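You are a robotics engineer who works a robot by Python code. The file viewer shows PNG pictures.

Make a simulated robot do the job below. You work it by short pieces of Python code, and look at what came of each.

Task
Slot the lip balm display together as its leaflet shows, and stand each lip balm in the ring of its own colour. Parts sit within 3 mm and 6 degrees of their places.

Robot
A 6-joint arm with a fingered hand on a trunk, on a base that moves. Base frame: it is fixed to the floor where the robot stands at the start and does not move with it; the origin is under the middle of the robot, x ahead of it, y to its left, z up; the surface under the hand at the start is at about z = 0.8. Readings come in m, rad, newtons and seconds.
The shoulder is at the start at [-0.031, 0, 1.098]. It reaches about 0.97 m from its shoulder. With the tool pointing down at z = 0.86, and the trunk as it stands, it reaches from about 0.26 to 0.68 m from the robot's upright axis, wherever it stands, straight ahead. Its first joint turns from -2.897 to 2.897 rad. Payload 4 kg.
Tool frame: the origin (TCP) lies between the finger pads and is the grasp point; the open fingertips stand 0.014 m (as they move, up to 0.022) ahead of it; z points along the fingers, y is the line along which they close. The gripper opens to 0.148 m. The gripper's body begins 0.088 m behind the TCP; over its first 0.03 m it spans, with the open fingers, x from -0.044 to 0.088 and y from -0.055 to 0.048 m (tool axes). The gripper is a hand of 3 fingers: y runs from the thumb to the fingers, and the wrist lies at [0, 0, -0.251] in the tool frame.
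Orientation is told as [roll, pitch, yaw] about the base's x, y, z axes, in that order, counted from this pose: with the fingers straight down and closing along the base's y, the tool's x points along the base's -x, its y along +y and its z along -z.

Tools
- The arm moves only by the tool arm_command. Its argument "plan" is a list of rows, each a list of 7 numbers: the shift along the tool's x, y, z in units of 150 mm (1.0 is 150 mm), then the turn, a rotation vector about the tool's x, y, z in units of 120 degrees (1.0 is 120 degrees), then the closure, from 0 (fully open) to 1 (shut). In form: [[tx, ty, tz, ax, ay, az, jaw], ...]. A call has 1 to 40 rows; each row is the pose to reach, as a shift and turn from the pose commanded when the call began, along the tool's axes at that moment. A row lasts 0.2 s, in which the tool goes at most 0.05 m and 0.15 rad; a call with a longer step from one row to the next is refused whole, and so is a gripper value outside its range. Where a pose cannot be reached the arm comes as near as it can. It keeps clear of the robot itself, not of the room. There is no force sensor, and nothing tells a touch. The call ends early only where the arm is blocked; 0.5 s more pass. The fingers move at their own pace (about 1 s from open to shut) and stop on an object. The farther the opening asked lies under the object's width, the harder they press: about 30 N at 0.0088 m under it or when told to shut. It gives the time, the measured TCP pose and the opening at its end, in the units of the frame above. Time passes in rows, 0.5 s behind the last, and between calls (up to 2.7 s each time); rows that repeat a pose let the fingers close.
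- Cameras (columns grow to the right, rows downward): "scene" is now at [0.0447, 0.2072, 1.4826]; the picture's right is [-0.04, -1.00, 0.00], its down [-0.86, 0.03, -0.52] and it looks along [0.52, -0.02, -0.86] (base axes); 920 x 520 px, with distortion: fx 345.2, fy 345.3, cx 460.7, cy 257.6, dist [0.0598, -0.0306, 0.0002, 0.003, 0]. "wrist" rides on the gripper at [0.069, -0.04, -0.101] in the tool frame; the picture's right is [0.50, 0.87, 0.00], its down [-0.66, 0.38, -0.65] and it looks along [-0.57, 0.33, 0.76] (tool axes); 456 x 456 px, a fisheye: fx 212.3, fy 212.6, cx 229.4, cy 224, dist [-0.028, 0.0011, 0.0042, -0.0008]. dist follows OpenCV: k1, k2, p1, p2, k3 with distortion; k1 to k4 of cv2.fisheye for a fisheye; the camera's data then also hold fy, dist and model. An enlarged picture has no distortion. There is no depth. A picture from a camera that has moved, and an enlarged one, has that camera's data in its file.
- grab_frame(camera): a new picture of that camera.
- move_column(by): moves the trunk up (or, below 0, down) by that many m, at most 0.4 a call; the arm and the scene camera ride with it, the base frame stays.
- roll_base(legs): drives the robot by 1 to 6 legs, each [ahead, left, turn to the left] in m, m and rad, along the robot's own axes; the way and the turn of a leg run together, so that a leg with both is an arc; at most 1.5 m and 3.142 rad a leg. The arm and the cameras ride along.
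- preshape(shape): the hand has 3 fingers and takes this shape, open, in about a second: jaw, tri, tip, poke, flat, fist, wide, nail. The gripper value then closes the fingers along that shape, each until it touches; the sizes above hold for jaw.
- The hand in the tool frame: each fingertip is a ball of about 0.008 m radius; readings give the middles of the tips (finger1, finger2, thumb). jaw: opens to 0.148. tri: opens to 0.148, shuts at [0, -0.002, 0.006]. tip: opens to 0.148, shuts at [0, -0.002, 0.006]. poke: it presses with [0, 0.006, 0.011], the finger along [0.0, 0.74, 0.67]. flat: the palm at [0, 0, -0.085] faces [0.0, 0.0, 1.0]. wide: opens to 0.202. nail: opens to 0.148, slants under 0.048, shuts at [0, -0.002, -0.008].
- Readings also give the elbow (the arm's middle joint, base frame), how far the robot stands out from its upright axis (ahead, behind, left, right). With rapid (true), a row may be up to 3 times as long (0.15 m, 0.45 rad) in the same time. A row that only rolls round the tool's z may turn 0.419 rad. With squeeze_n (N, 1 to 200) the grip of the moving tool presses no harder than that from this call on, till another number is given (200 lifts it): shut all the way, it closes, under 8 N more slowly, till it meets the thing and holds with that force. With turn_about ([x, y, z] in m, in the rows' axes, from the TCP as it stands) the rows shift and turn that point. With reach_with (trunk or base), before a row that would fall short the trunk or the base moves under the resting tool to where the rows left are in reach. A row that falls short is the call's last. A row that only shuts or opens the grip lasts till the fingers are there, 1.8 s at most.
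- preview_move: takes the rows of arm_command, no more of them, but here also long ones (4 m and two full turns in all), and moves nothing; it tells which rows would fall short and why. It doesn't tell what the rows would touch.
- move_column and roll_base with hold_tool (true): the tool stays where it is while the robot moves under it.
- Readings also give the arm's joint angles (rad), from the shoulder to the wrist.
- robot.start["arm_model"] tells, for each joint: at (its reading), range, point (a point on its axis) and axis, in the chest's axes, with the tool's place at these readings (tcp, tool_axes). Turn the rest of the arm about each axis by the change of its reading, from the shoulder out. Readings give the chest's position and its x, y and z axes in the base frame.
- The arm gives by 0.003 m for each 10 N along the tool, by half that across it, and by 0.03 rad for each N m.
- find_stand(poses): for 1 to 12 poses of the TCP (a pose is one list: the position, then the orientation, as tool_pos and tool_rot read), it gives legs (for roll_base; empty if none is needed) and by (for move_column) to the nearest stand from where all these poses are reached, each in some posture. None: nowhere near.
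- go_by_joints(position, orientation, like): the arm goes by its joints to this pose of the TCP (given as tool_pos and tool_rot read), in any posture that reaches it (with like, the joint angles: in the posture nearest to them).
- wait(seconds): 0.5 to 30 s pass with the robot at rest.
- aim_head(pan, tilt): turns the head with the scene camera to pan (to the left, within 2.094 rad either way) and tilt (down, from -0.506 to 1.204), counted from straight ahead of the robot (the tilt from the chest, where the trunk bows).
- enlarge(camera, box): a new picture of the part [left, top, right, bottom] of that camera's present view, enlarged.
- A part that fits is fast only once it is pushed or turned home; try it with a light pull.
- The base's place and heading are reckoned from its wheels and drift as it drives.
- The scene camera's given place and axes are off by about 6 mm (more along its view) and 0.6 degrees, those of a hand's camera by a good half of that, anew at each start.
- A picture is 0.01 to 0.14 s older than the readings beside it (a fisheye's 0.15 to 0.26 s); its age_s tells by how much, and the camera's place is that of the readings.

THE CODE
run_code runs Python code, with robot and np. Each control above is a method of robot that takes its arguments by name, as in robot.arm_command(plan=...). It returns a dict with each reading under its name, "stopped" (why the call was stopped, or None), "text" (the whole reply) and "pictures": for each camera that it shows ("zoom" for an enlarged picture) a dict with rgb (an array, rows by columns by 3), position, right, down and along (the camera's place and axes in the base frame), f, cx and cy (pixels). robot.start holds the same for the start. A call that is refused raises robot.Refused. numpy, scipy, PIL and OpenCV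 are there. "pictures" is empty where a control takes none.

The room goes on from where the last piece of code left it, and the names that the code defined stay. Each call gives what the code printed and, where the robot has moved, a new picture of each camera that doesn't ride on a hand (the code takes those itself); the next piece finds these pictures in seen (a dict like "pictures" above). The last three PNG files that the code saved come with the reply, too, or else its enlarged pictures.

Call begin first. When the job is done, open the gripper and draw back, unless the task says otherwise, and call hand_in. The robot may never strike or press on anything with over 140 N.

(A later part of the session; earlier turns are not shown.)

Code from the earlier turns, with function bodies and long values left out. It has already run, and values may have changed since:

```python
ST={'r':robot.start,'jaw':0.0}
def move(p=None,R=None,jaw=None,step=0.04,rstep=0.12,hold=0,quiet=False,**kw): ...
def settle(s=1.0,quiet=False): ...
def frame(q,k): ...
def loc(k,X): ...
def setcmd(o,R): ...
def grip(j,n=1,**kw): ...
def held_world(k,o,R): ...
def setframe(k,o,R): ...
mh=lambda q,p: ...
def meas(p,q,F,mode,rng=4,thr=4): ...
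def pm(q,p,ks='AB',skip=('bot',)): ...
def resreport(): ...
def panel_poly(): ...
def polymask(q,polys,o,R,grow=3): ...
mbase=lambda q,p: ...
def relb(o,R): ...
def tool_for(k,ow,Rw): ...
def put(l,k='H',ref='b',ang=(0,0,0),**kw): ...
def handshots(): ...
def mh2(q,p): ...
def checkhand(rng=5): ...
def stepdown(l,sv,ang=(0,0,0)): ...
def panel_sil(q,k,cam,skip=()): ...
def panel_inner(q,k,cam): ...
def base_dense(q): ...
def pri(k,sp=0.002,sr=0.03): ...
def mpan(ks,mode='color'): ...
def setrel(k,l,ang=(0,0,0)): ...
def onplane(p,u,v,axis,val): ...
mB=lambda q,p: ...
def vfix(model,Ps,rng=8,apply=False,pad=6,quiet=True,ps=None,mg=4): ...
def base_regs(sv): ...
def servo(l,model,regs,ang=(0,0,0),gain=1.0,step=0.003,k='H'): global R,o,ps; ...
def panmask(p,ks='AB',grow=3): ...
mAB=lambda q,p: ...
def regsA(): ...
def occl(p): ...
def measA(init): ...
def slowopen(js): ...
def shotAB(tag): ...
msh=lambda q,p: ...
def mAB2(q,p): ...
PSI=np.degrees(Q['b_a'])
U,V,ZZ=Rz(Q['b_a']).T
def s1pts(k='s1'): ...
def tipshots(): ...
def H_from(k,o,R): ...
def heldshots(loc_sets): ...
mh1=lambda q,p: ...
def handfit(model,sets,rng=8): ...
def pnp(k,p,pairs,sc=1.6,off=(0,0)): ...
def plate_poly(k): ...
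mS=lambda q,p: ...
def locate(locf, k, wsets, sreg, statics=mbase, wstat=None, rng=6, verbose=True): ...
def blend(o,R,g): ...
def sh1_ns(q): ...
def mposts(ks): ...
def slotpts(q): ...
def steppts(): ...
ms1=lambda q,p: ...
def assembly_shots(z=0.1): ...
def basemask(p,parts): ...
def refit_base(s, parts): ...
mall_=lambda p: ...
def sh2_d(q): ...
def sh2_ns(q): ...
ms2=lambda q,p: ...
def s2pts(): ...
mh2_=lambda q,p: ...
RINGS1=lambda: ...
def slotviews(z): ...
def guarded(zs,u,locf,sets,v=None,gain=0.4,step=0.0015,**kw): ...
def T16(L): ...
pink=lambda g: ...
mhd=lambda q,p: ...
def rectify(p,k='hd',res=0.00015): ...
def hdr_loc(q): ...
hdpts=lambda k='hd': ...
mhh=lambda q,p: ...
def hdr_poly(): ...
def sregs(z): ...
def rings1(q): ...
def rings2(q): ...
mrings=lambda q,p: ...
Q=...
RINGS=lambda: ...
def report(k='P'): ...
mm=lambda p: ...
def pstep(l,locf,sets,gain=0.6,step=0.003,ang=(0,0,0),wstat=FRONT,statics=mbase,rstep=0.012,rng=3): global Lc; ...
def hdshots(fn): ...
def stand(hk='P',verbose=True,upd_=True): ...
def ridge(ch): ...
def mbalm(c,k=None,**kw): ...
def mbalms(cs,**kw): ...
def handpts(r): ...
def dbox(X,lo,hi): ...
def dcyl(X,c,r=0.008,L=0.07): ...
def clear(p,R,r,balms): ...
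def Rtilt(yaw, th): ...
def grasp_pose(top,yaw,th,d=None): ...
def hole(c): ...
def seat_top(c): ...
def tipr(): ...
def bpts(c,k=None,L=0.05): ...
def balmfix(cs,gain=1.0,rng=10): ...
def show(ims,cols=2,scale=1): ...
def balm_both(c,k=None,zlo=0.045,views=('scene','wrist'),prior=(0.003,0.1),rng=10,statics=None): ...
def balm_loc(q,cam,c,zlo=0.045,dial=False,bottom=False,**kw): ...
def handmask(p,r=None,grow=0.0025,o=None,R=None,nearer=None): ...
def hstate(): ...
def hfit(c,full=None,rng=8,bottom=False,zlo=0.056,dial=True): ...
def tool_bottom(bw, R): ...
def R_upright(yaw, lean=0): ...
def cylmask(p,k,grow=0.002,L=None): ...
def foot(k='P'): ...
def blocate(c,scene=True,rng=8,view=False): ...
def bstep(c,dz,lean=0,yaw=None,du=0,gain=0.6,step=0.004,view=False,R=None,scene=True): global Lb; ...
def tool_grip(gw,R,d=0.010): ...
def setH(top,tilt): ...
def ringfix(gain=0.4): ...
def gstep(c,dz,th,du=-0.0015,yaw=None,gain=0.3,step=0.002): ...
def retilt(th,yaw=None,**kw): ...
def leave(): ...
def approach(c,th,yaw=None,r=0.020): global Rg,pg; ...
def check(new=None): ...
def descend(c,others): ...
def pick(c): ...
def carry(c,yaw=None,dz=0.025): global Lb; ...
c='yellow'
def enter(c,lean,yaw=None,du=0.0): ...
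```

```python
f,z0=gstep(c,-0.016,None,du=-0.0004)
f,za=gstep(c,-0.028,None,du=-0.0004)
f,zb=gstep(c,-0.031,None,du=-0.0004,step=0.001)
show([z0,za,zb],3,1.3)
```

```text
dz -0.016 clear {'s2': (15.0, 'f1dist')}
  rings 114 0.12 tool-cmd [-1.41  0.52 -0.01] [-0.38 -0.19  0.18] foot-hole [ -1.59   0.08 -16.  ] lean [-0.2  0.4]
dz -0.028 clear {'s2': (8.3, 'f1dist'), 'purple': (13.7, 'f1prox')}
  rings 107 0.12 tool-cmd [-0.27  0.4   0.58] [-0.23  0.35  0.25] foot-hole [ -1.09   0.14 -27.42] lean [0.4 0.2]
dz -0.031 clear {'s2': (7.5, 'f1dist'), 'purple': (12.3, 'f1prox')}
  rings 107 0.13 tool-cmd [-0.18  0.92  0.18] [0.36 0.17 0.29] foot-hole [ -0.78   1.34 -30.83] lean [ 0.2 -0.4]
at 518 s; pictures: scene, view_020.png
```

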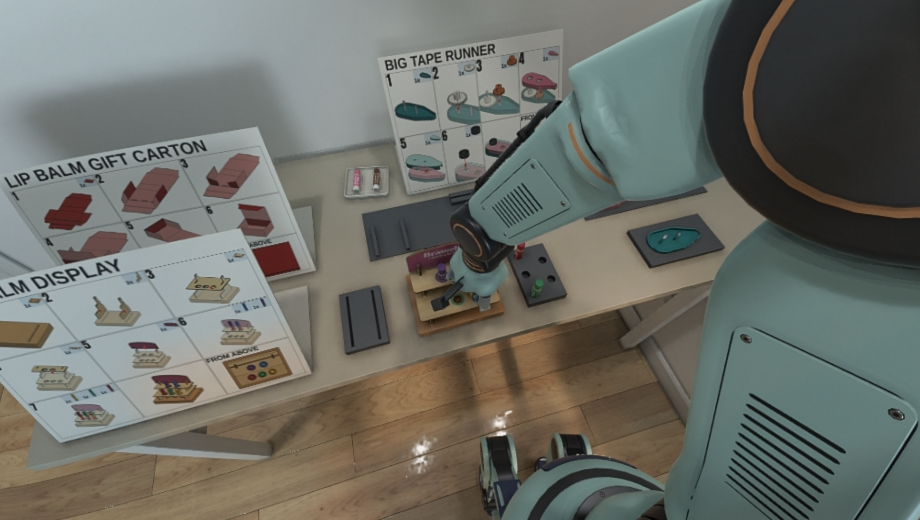

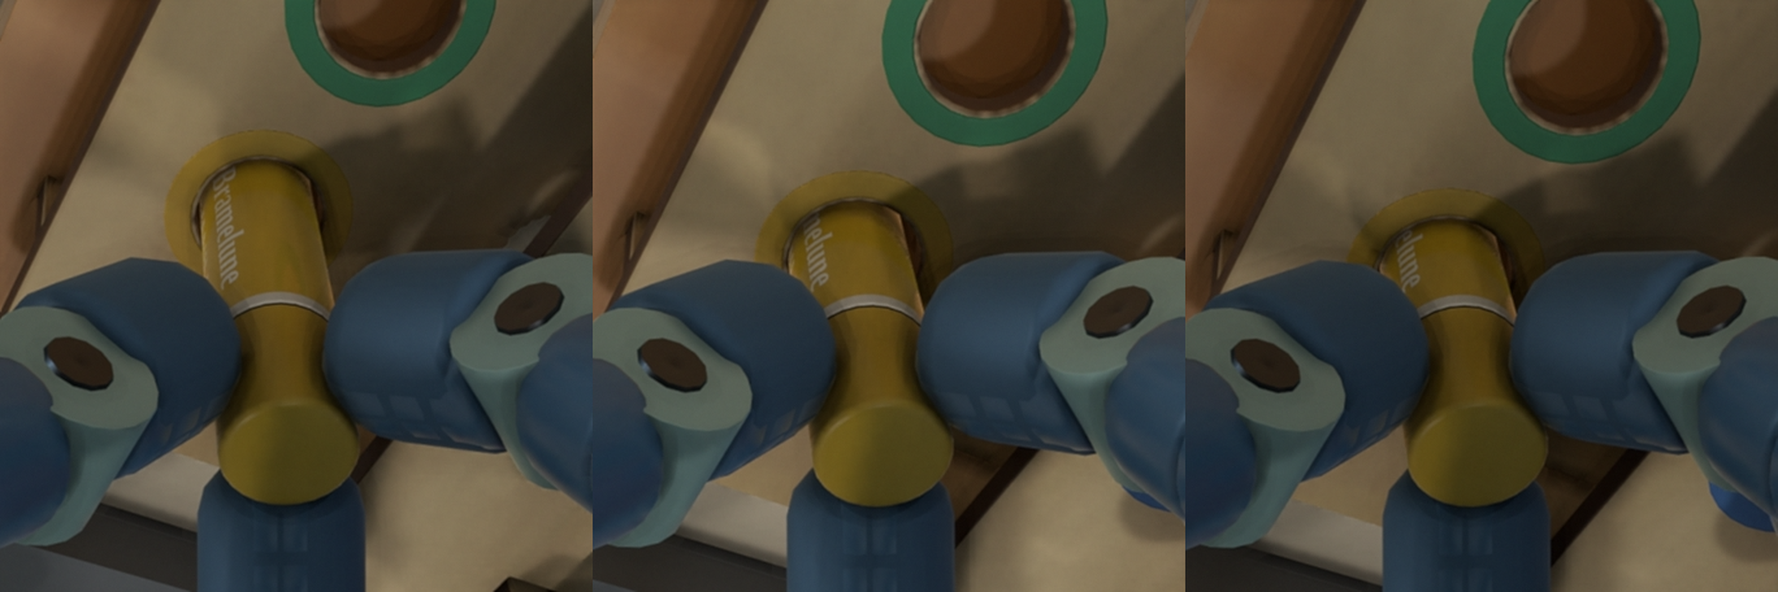

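```python
def centre_release(c,dz,yaw=None,du=-0.0002):
    for i in range(3):
        f=loc('b',foot())-loc('b',hole(c)); e=np.array([du,0,dz])-f
        if np.hypot(e[0],e[1])<0.0006 and abs(e[2])<0.0007: break
        move(ST['cp']+0.8*frame(Q,'b')[1]@e,ST['cR'],step=0.001,quiet=True); settle(0.55,True)
        ringfix(0.0); print('foot-hole',np.round((loc('b',foot())-loc('b',hole(c)))*1000,2))
    grip(1.0,squeeze_n=1.5)
    slowopen((0.97,0.94,0.915,0.89))
    za=dict(robot.enlarge(camera='wrist',box=[180,140,280,240])['pictures']['zoom'])
    slowopen((0.868,)); print(tipr())
    zb=dict(robot.enlarge(camera='wrist',box=[180,140,280,240])['pictures']['zoom'])
    show([za,zb],2,1.5)
centre_release(c,-0.0311)
```

```text
rings 109 0.12 tool-cmd [ 0.15  0.5  -0.16] [0.27 0.1  0.19] foot-hole [ -0.02   0.15 -31.33]
jaw 1.0 gap 0.0132 [[13.5, 6.9, 5.8], [-12.8, 6.9, 6.1], [0.2, -14.1, 5.7]] [0.3386, 0.1666, 0.8868]
0.017618241973577278
at 524 s; pictures: scene, view_021.png
```

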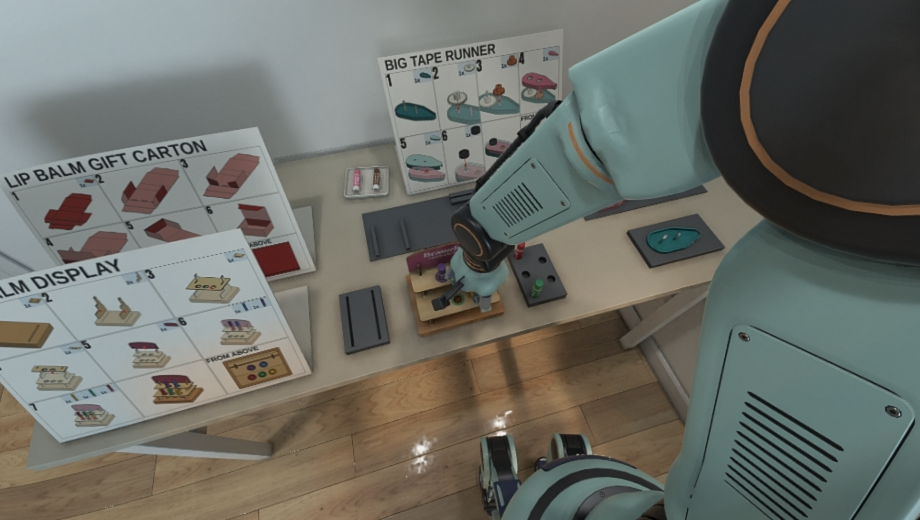

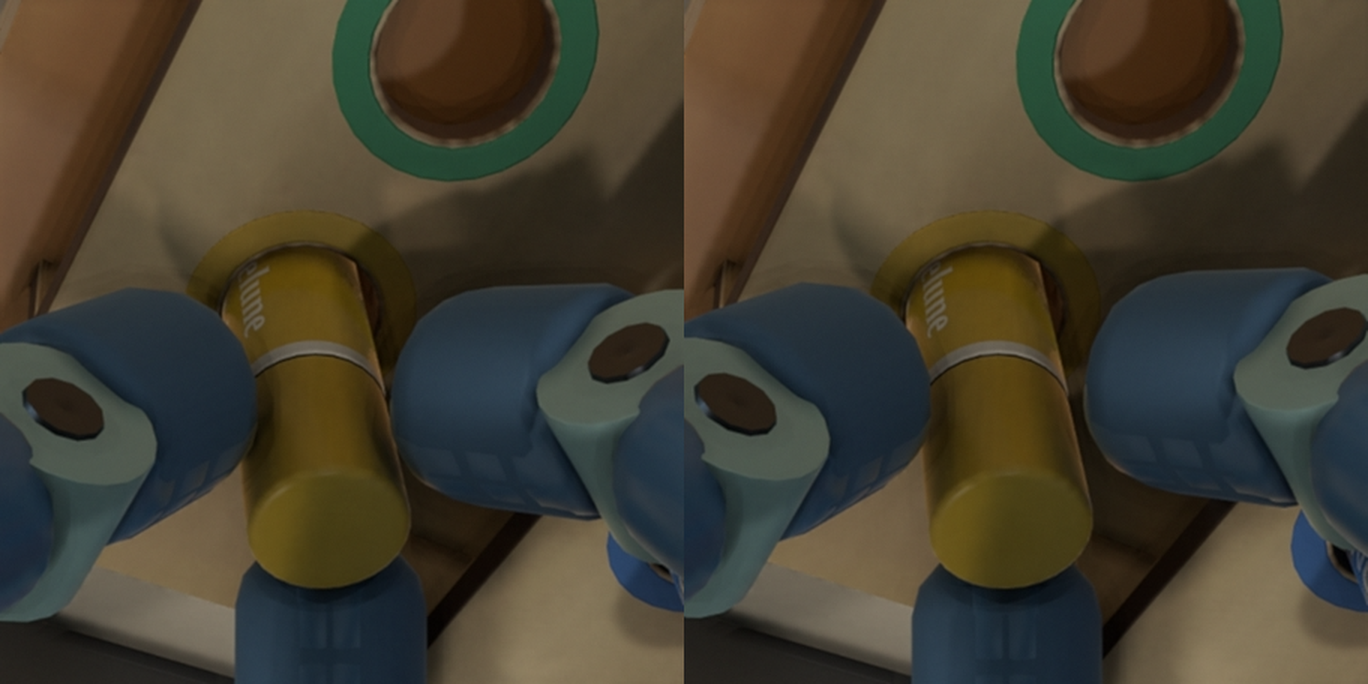

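```python
leave()
c='green'; DY=6
print(clear(*grasp_pose(frame(Q,c)[0],PSI-180+DY,10),0.019,{'red':loc('b',frame(Q,'red')[0])}))
approach(c,10,yaw=PSI-180+DY,r=0.019); check('yellow')
```

```text
{'hdr': (np.float64(11.1), 'cam')}
settled [0.3504, 0.0392, 0.9219] [  10.14    0.   -160.03] gap 0.0216 err mm [-1.01  0.39  1.77] deg [-0.13 -0.05 -0.07]
view corr [ 0.   -0.05 -0.01 -0.01  0.   -0.05] base med 0.06
s1 (array([22.06,  0.29, 31.3 ]), array([ 0.  ,  0.  , -0.04]))
s2 (array([34.53,  0.16, 61.3 ]), array([0.  , 0.  , 0.27]))
hd (array([34.3 , -0.06, 71.85]), array([0.1 , 0.3 , 0.12]))
blue top - seat [ 0.98 -0.24  0.  ] med 0.17
purple top - seat [ 0.9  -0.68  0.  ] med 0.18
yellow top - seat [-0.47 -0.24  0.  ] med 0.23
at 533 s; pictures: scene, chk22.png
```

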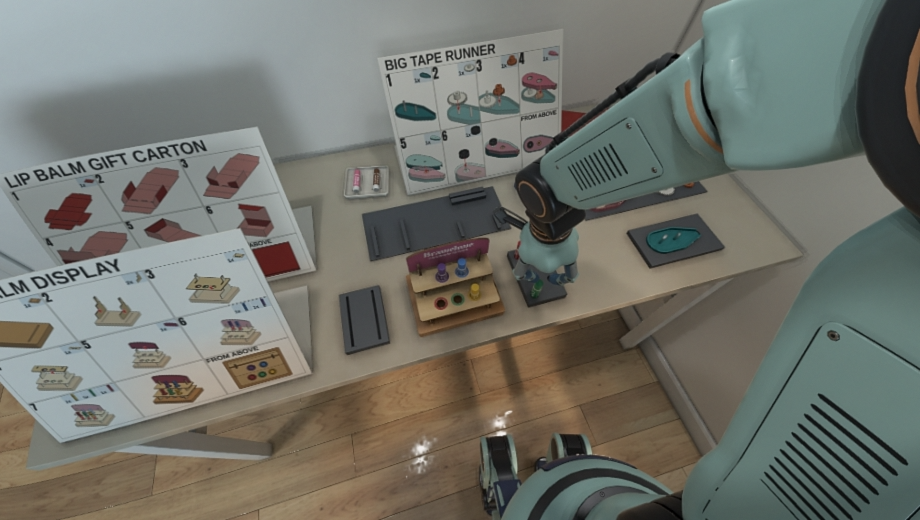

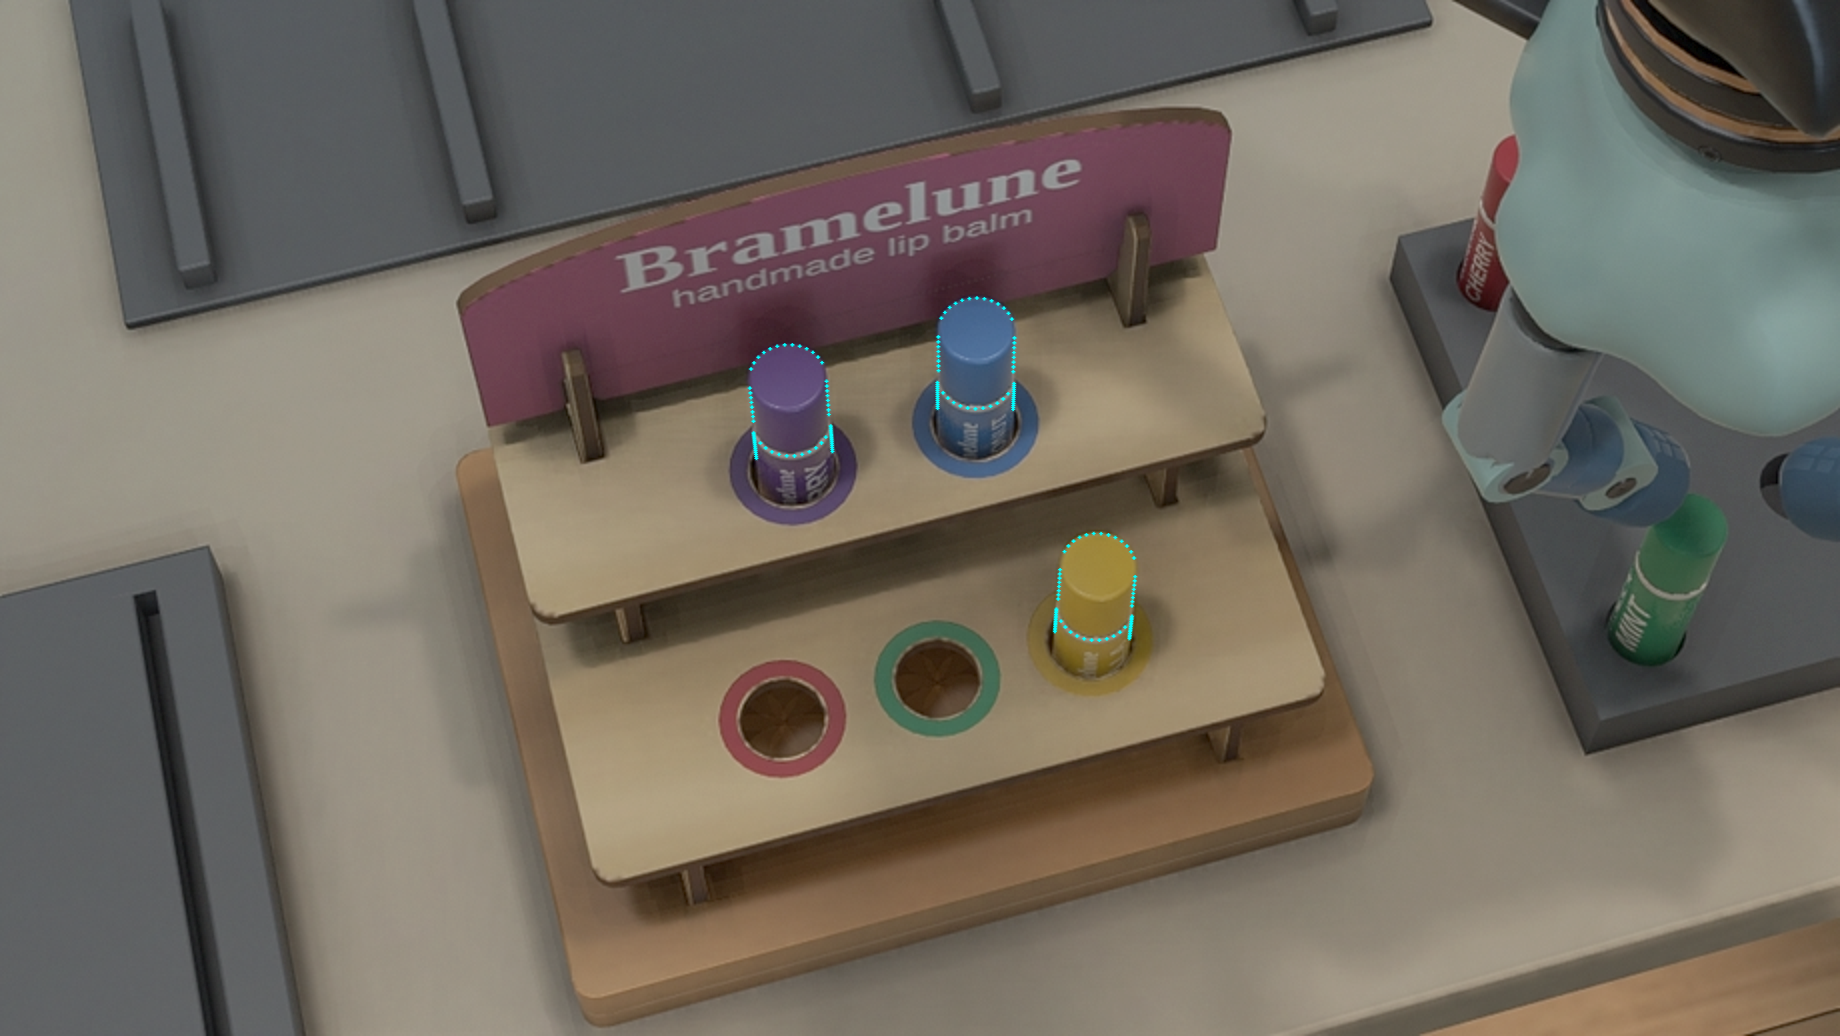

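```python
descend('green',[])
```

```text
fix n 60 med 0.41 vision-cmd mm [-1.98 -0.53  0.45] deg [ 0.12 -0.09  0.02] | corr [ 0.2  -2.22 -1.63] [ 0.2  -0.08  0.01]
fix n 50 med 0.4 vision-cmd mm [1.12 0.66 0.41] deg [-0.04 -0.07 -0.07] | corr [0.9  0.16 0.24] [ 0.05 -0.1   0.01]
fix n 31 med 0.14 vision-cmd mm [0.82 0.28 1.46] deg [ 0.   -0.05 -0.07] | corr [1.06 0.47 0.81] [ 0.04 -0.03  0.01]
at 537 s; pictures: scene, view_023.png
```

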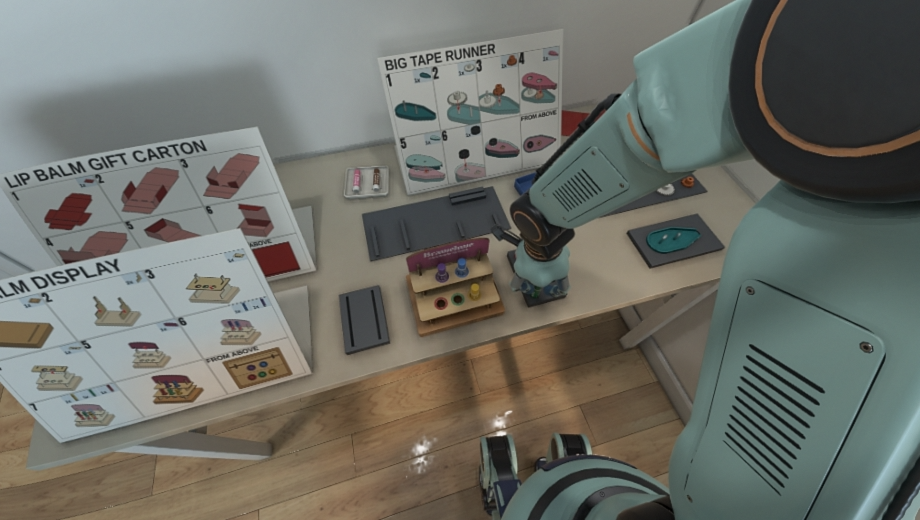

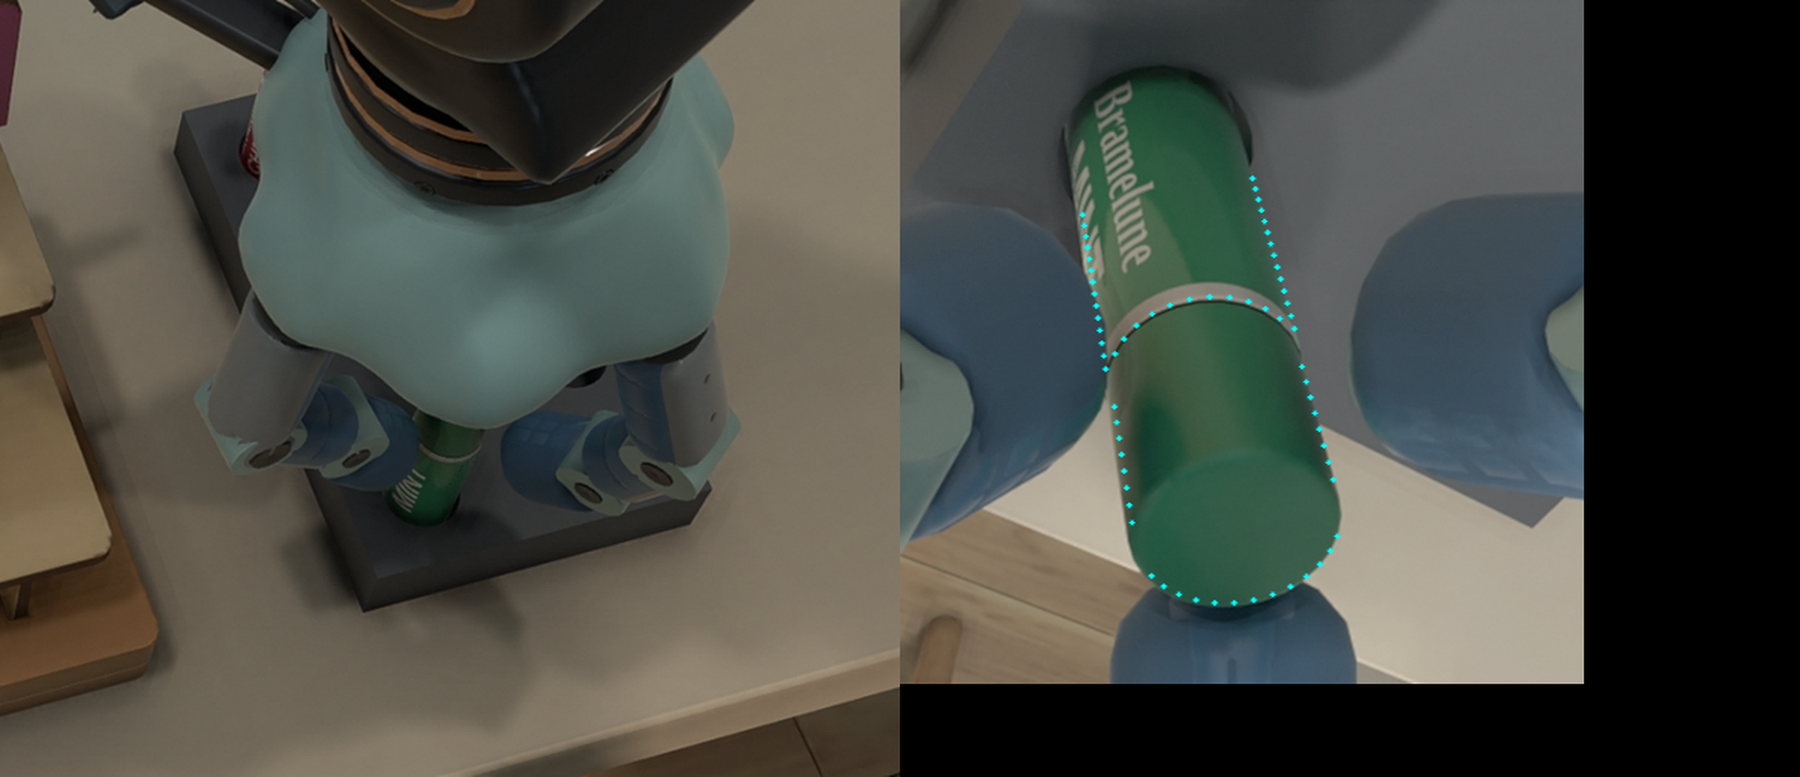

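```python
setcmd(ST['cp']+np.array([0,-0.0006,-0.0007]),ST['cR'])
pick('green')
```

```text
jaw 1.0 gap 0.0126 [[11.9, 6.9, 5.7], [-11.8, 6.0, 6.2], [1.1, -15.0, 5.7]] [0.3514, 0.0411, 0.8719]
  inhand n 37 med 0.23 top [-0.14  0.57  0.83] bottom [ -0.49  -8.26 -65.93] tilt(x,y) [0.3  7.54]
  inhand n 53 med 0.28 top [-0.08  0.68  0.79] bottom [  0.16  -8.03 -65.99] tilt(x,y) [-0.2   7.43]
  inhand n 53 med 0.32 top [-0.13  0.7   0.91] bottom [  0.11  -7.99 -65.86] tilt(x,y) [-0.21  7.41]
at 546 s; pictures: scene, view_024.png
```

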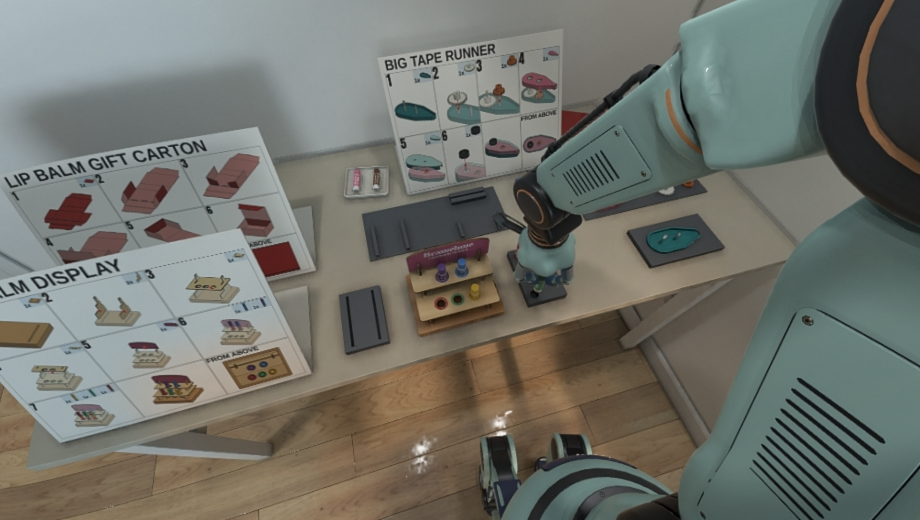

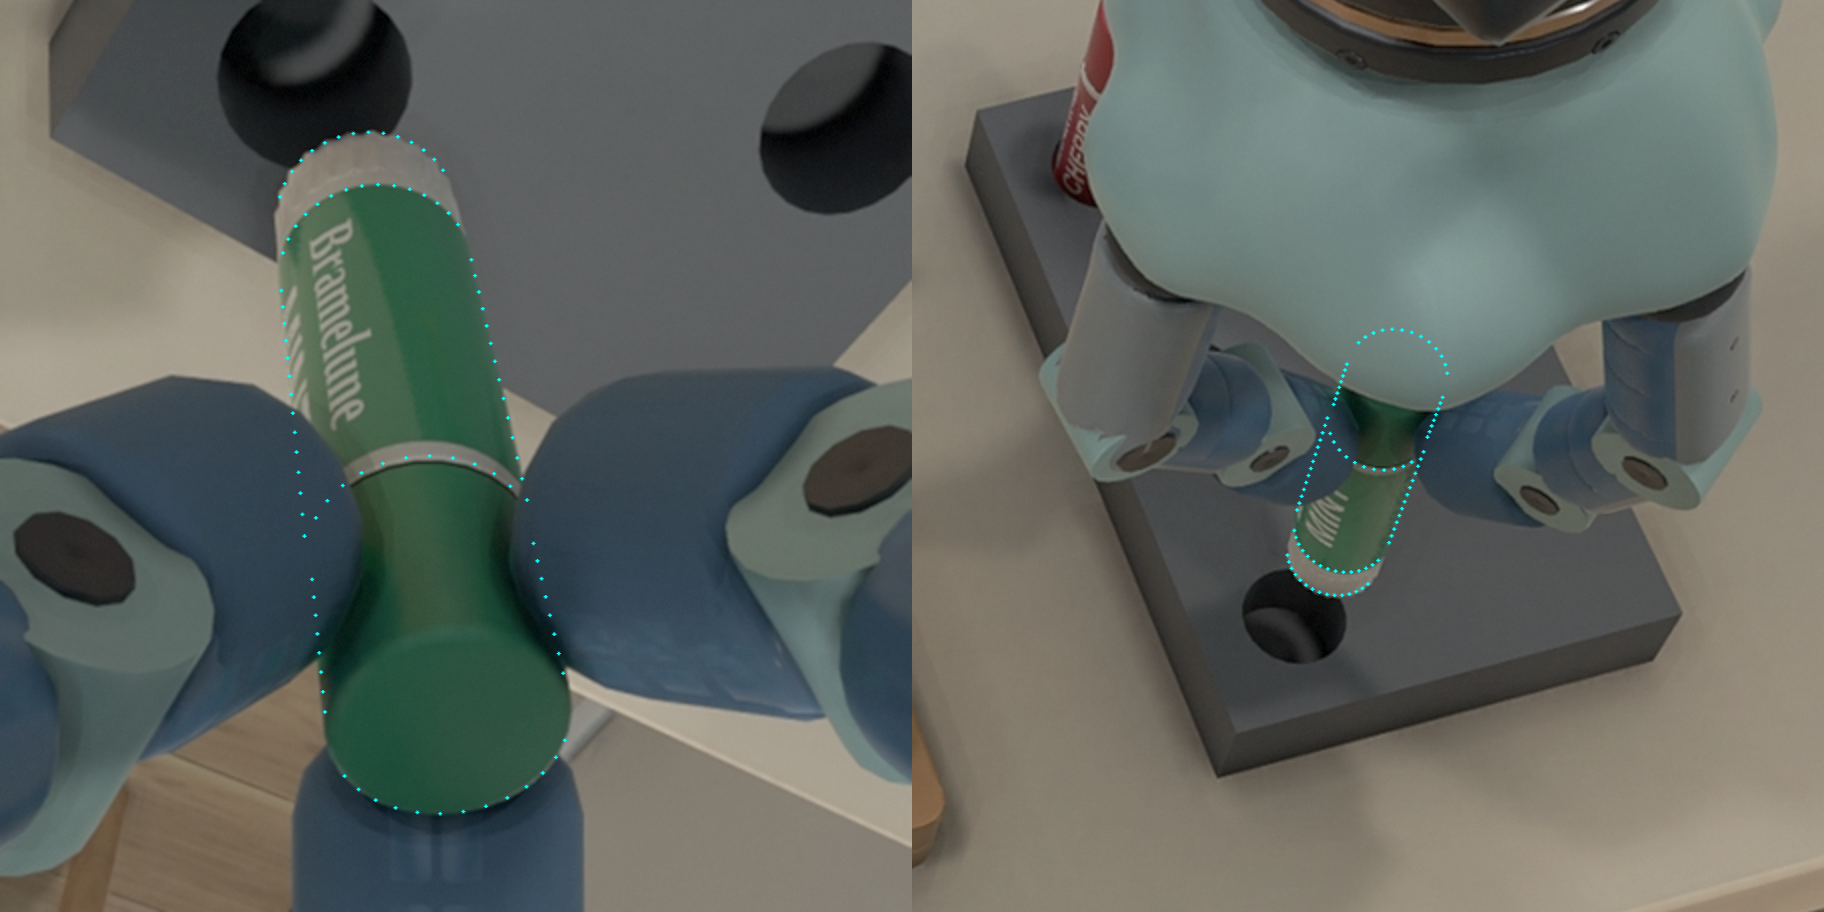

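```python
YP=PSI-90+DY
carry(c,YP); enter(c,0.5,yaw=YP)
```

```text
inhand n 54 med 0.26 top [0.17 0.55 0.56] bottom [ -1.47  -7.93 -66.22] tilt(x,y) [1.39 7.24]
  inhand n 68 med 0.32 top [0.18 0.53 0.5 ] bottom [ -1.4   -7.95 -66.28] tilt(x,y) [1.34 7.23]
  rings 99 0.12 n [99, 68, 32] foot-hole [-1.69  2.52 24.4 ] (wrist only [-1.72  2.37 24.07] ) lean u,v [ 0.  -1.4] tool-cmd [ 0.59  1.04 -0.42] [-0.08  0.15 -0.24]
  inhand n 66 med 0.29 top [0.28 0.54 0.39] bottom [ -1.37  -7.89 -66.4 ] tilt(x,y) [1.4  7.19]
  rings 94 0.12 n [94, 66, 22] foot-hole [0.49 0.21 2.41] (wrist only [0.55 0.12 2.19] ) lean u,v [-0.5 -0. ] tool-cmd [ 0.36  0.4  -0.42] [-0.13 -0.04  0.14]
  inhand n 67 med 0.26 top [0.29 0.57 0.37] bottom [ -1.36  -7.87 -66.42] tilt(x,y) [1.4 7.2]
  rings 95 0.11 n [95, 67, 22] foot-hole [0.46 0.21 2.48] (wrist only [0.52 0.11 2.26] ) lean u,v [-0.5 -0. ] tool-cmd [0.42 0.27 0.49] [-0.06 -0.02  0.13]
  inhand n 51 med 0.22 top [0.35 0.56 0.29] bottom [ -1.31  -7.84 -66.5 ] tilt(x,y) [1.42 7.17]
  rings 78 0.12 n [78, 51, 10] foot-hole [-0.33  0.4  -4.51] (wrist only [-0.29  0.31 -4.69] ) lean u,v [-0.5 -0.1] tool-cmd [-0.36  0.43 -0.39] [0.02 0.02 0.09]
top [0.26 0.5  0.42] bottom [ -1.37  -7.84 -66.38] tilt(x,y) [1.39 7.12]
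at 556 s; pictures: scene, view_025.png
```

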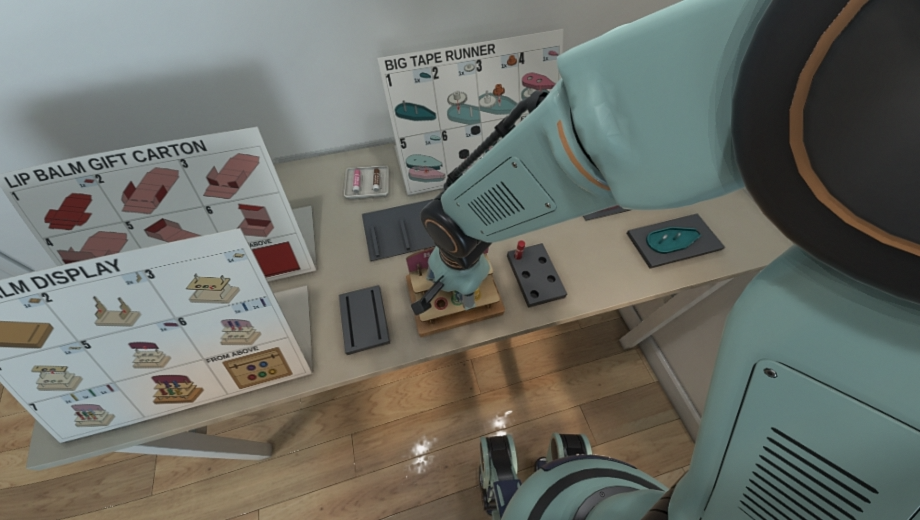

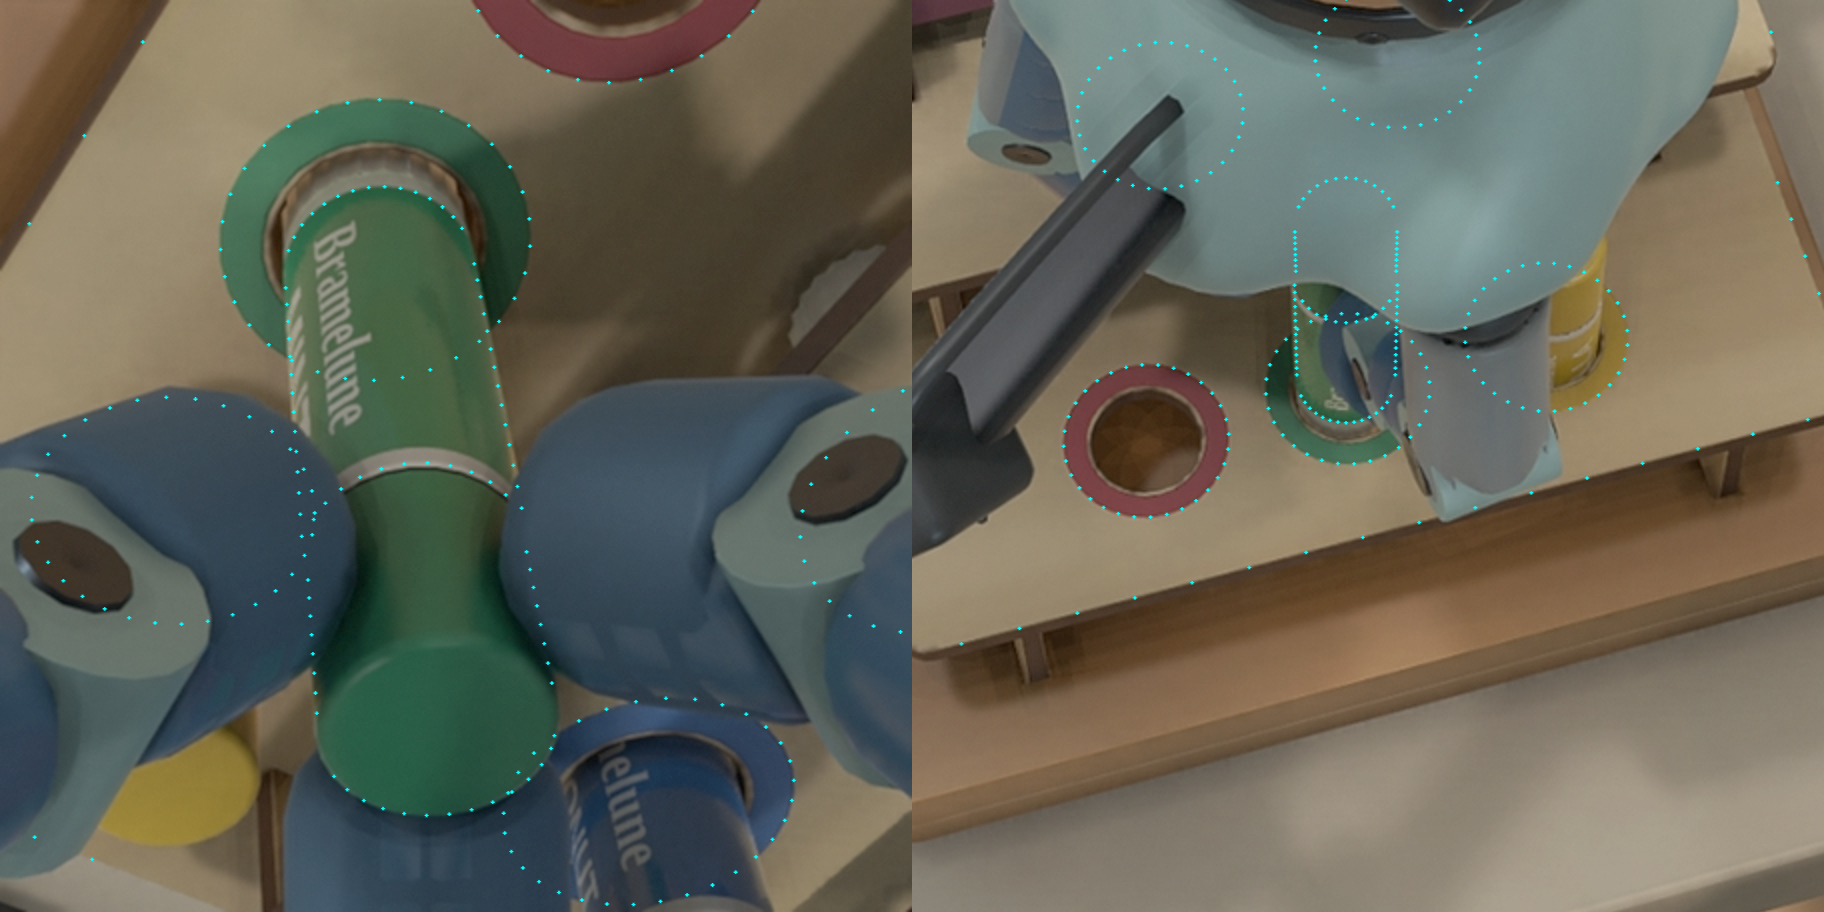

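```python
f,z0=gstep(c,-0.016,None,du=-0.0003,yaw=YP)
f,za=gstep(c,-0.027,None,du=-0.0003,yaw=YP)
f,zb=gstep(c,-0.0305,None,du=-0.0003,step=0.001,yaw=YP)
show([z0,za,zb],3,1.3)
```

```text
dz -0.016 clear {'s2': (13.3, 'f2dist'), 'blue': (10.3, 'f2mid'), 'yellow': (11.7, 'f2dist')}
  rings 63 0.1 tool-cmd [-0.81 -0.27 -0.31] [ 0.22 -0.1   0.21] foot-hole [ -0.98  -0.01 -16.31] lean [-0.1 -0.2]
dz -0.027 clear {'s2': (6.6, 'f2dist'), 'blue': (8.3, 'f2mid'), 'yellow': (6.6, 'f2dist')}
  rings 49 0.15 tool-cmd [-0.82 -0.65 -1.36] [-0.12  0.03 -0.17] foot-hole [ -1.15  -0.79 -28.36] lean [0.  0.1]
dz -0.0305 clear {'s2': (5.7, 'f2dist'), 'blue': (8.1, 'f2mid'), 'yellow': (5.4, 'f2dist')}
  rings 52 0.13 tool-cmd [-0.39 -0.55  0.02] [-0.03  0.07 -0.15] foot-hole [ -0.78  -0.59 -30.48] lean [0.1 0. ]
at 562 s; pictures: scene, view_026.png
```

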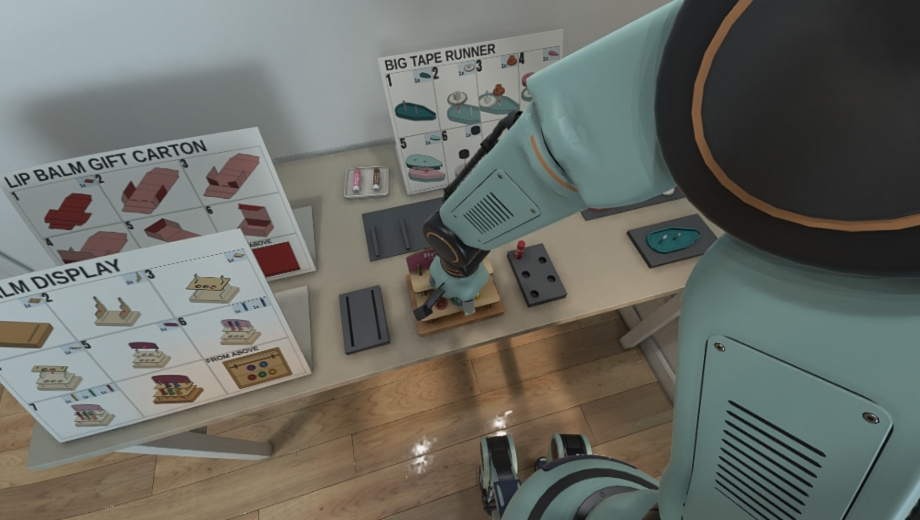

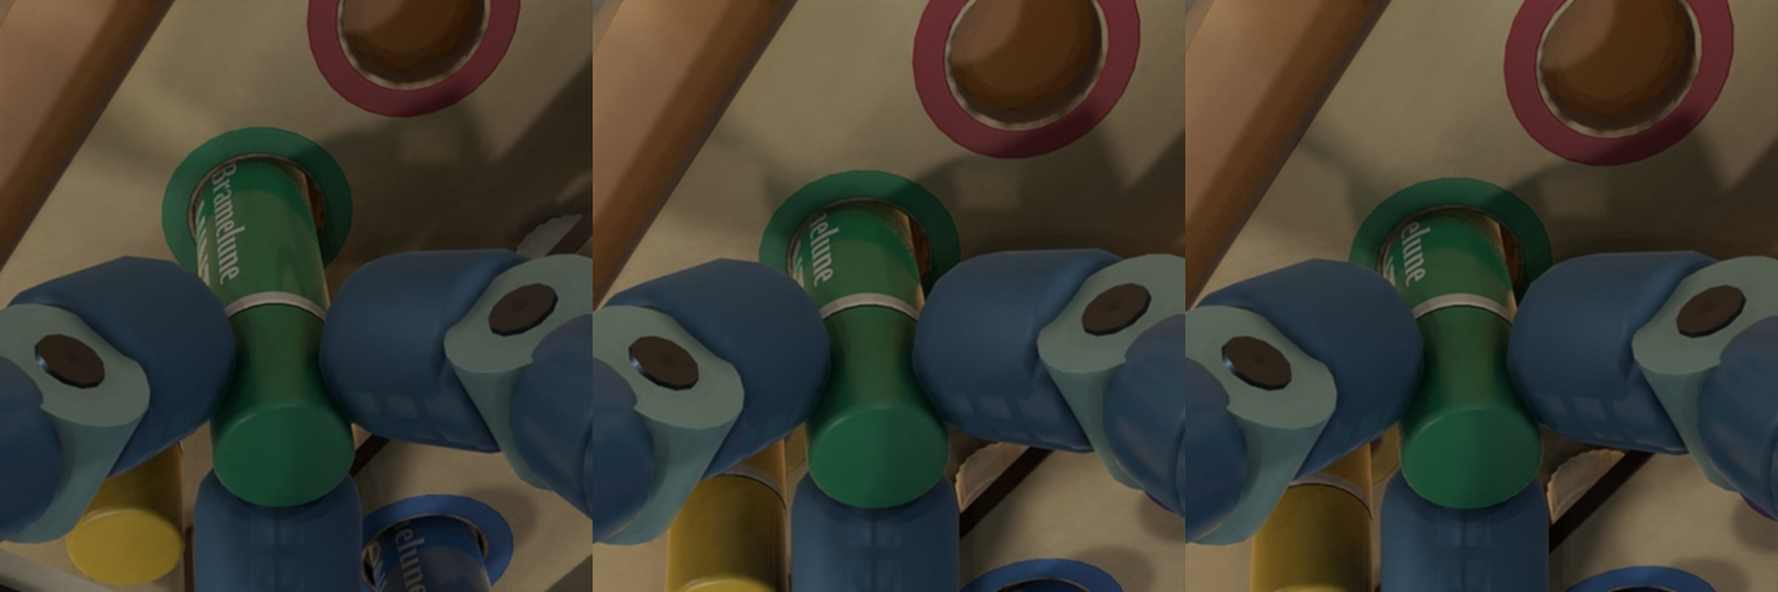

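```python
centre_release(c,-0.0311,du=0.0)
```

```text
rings 54 0.12 tool-cmd [ 0.34 -0.22  0.5 ] [ 0.06  0.07 -0.13] foot-hole [  0.43   0.14 -30.49]
jaw 1.0 gap 0.0124 [[13.4, 6.9, 5.8], [-11.8, 7.0, 5.9], [-0.5, -15.4, 5.8]] [0.3316, 0.2007, 0.8868]
0.01739323701950517
at 568 s; pictures: scene, view_027.png
```

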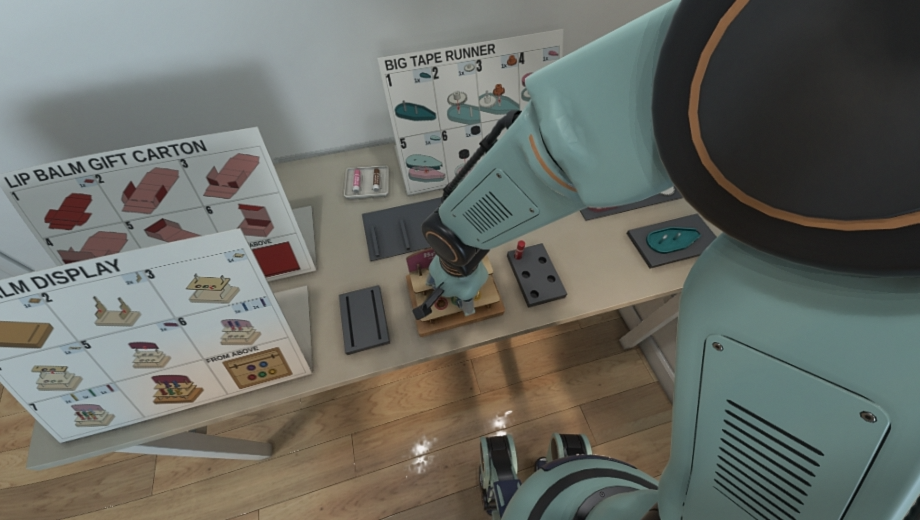

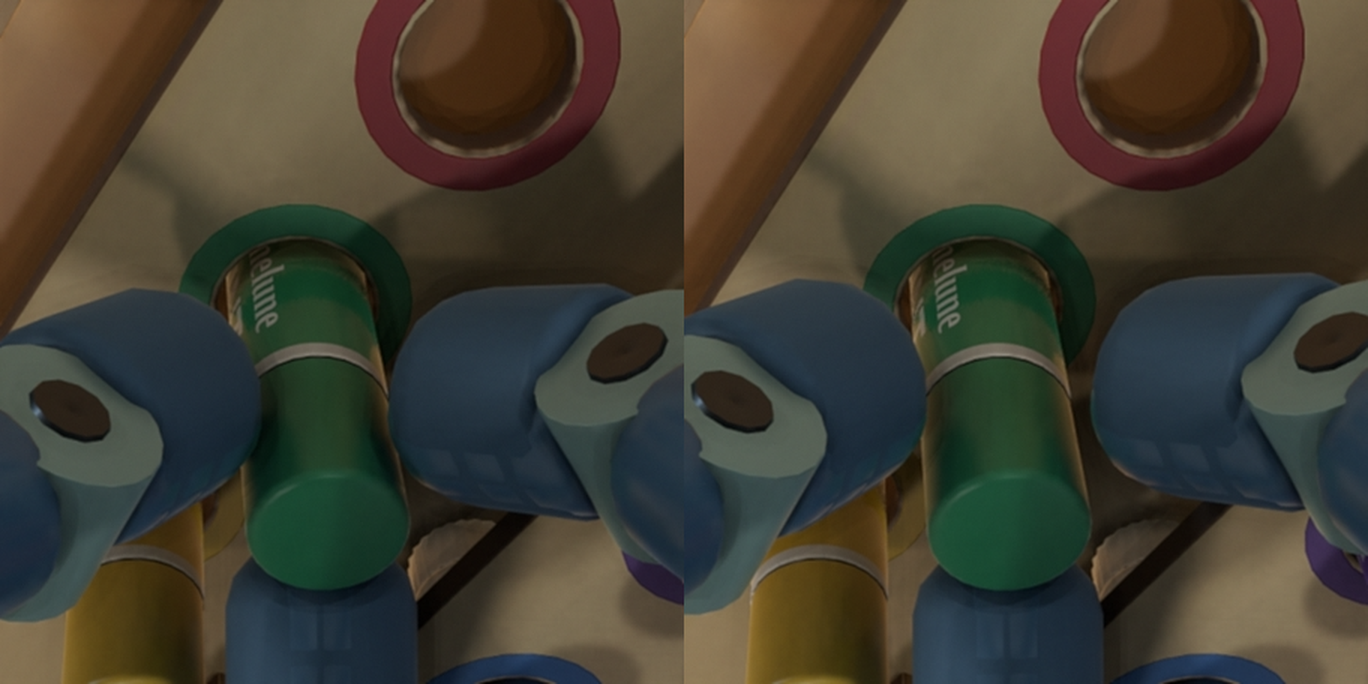

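```python
leave()
c='red'
print([clear(p_+dz*ZZ,R_,0.019,{}) for p_,R_ in [grasp_pose(frame(Q,c)[0],PSI-180+DY,10)] for dz in(0,0.02,0.04,0.06)])
approach(c,10,yaw=PSI-180+DY,r=0.019); check('green')
```

```text
[{'hdr': (np.float64(11.5), 'thprox')}, {'hdr': (np.float64(11.5), 'thprox')}, {'hdr': (np.float64(11.6), 'thprox')}, {}]
settled [0.4445, 0.062, 0.9196] [  10.03   -0.17 -159.91] gap 0.0207 err mm [-0.6  -0.05 -0.63] deg [-0.08  0.15  0.04]
view corr [-0.04 -0.07  0.13 -0.03 -0.   -0.04] base med 0.13
s1 (array([21.94,  0.16, 31.3 ]), array([ 0.  ,  0.  , -0.01]))
s2 (array([34.61,  0.01, 61.3 ]), array([0.  , 0.  , 0.21]))
hd (array([34.37, -0.18, 71.85]), array([0.1 , 0.3 , 0.13]))
blue top - seat [ 0.85 -0.24  0.  ] med 0.23
purple top - seat [ 0.81 -0.83  0.  ] med 0.24
yellow top - seat [-0.4  -0.19  0.  ] med 0.25
green top - seat [ 1.1  -0.33  0.  ] med 0.16
at 577 s; pictures: scene, chk28.png
```

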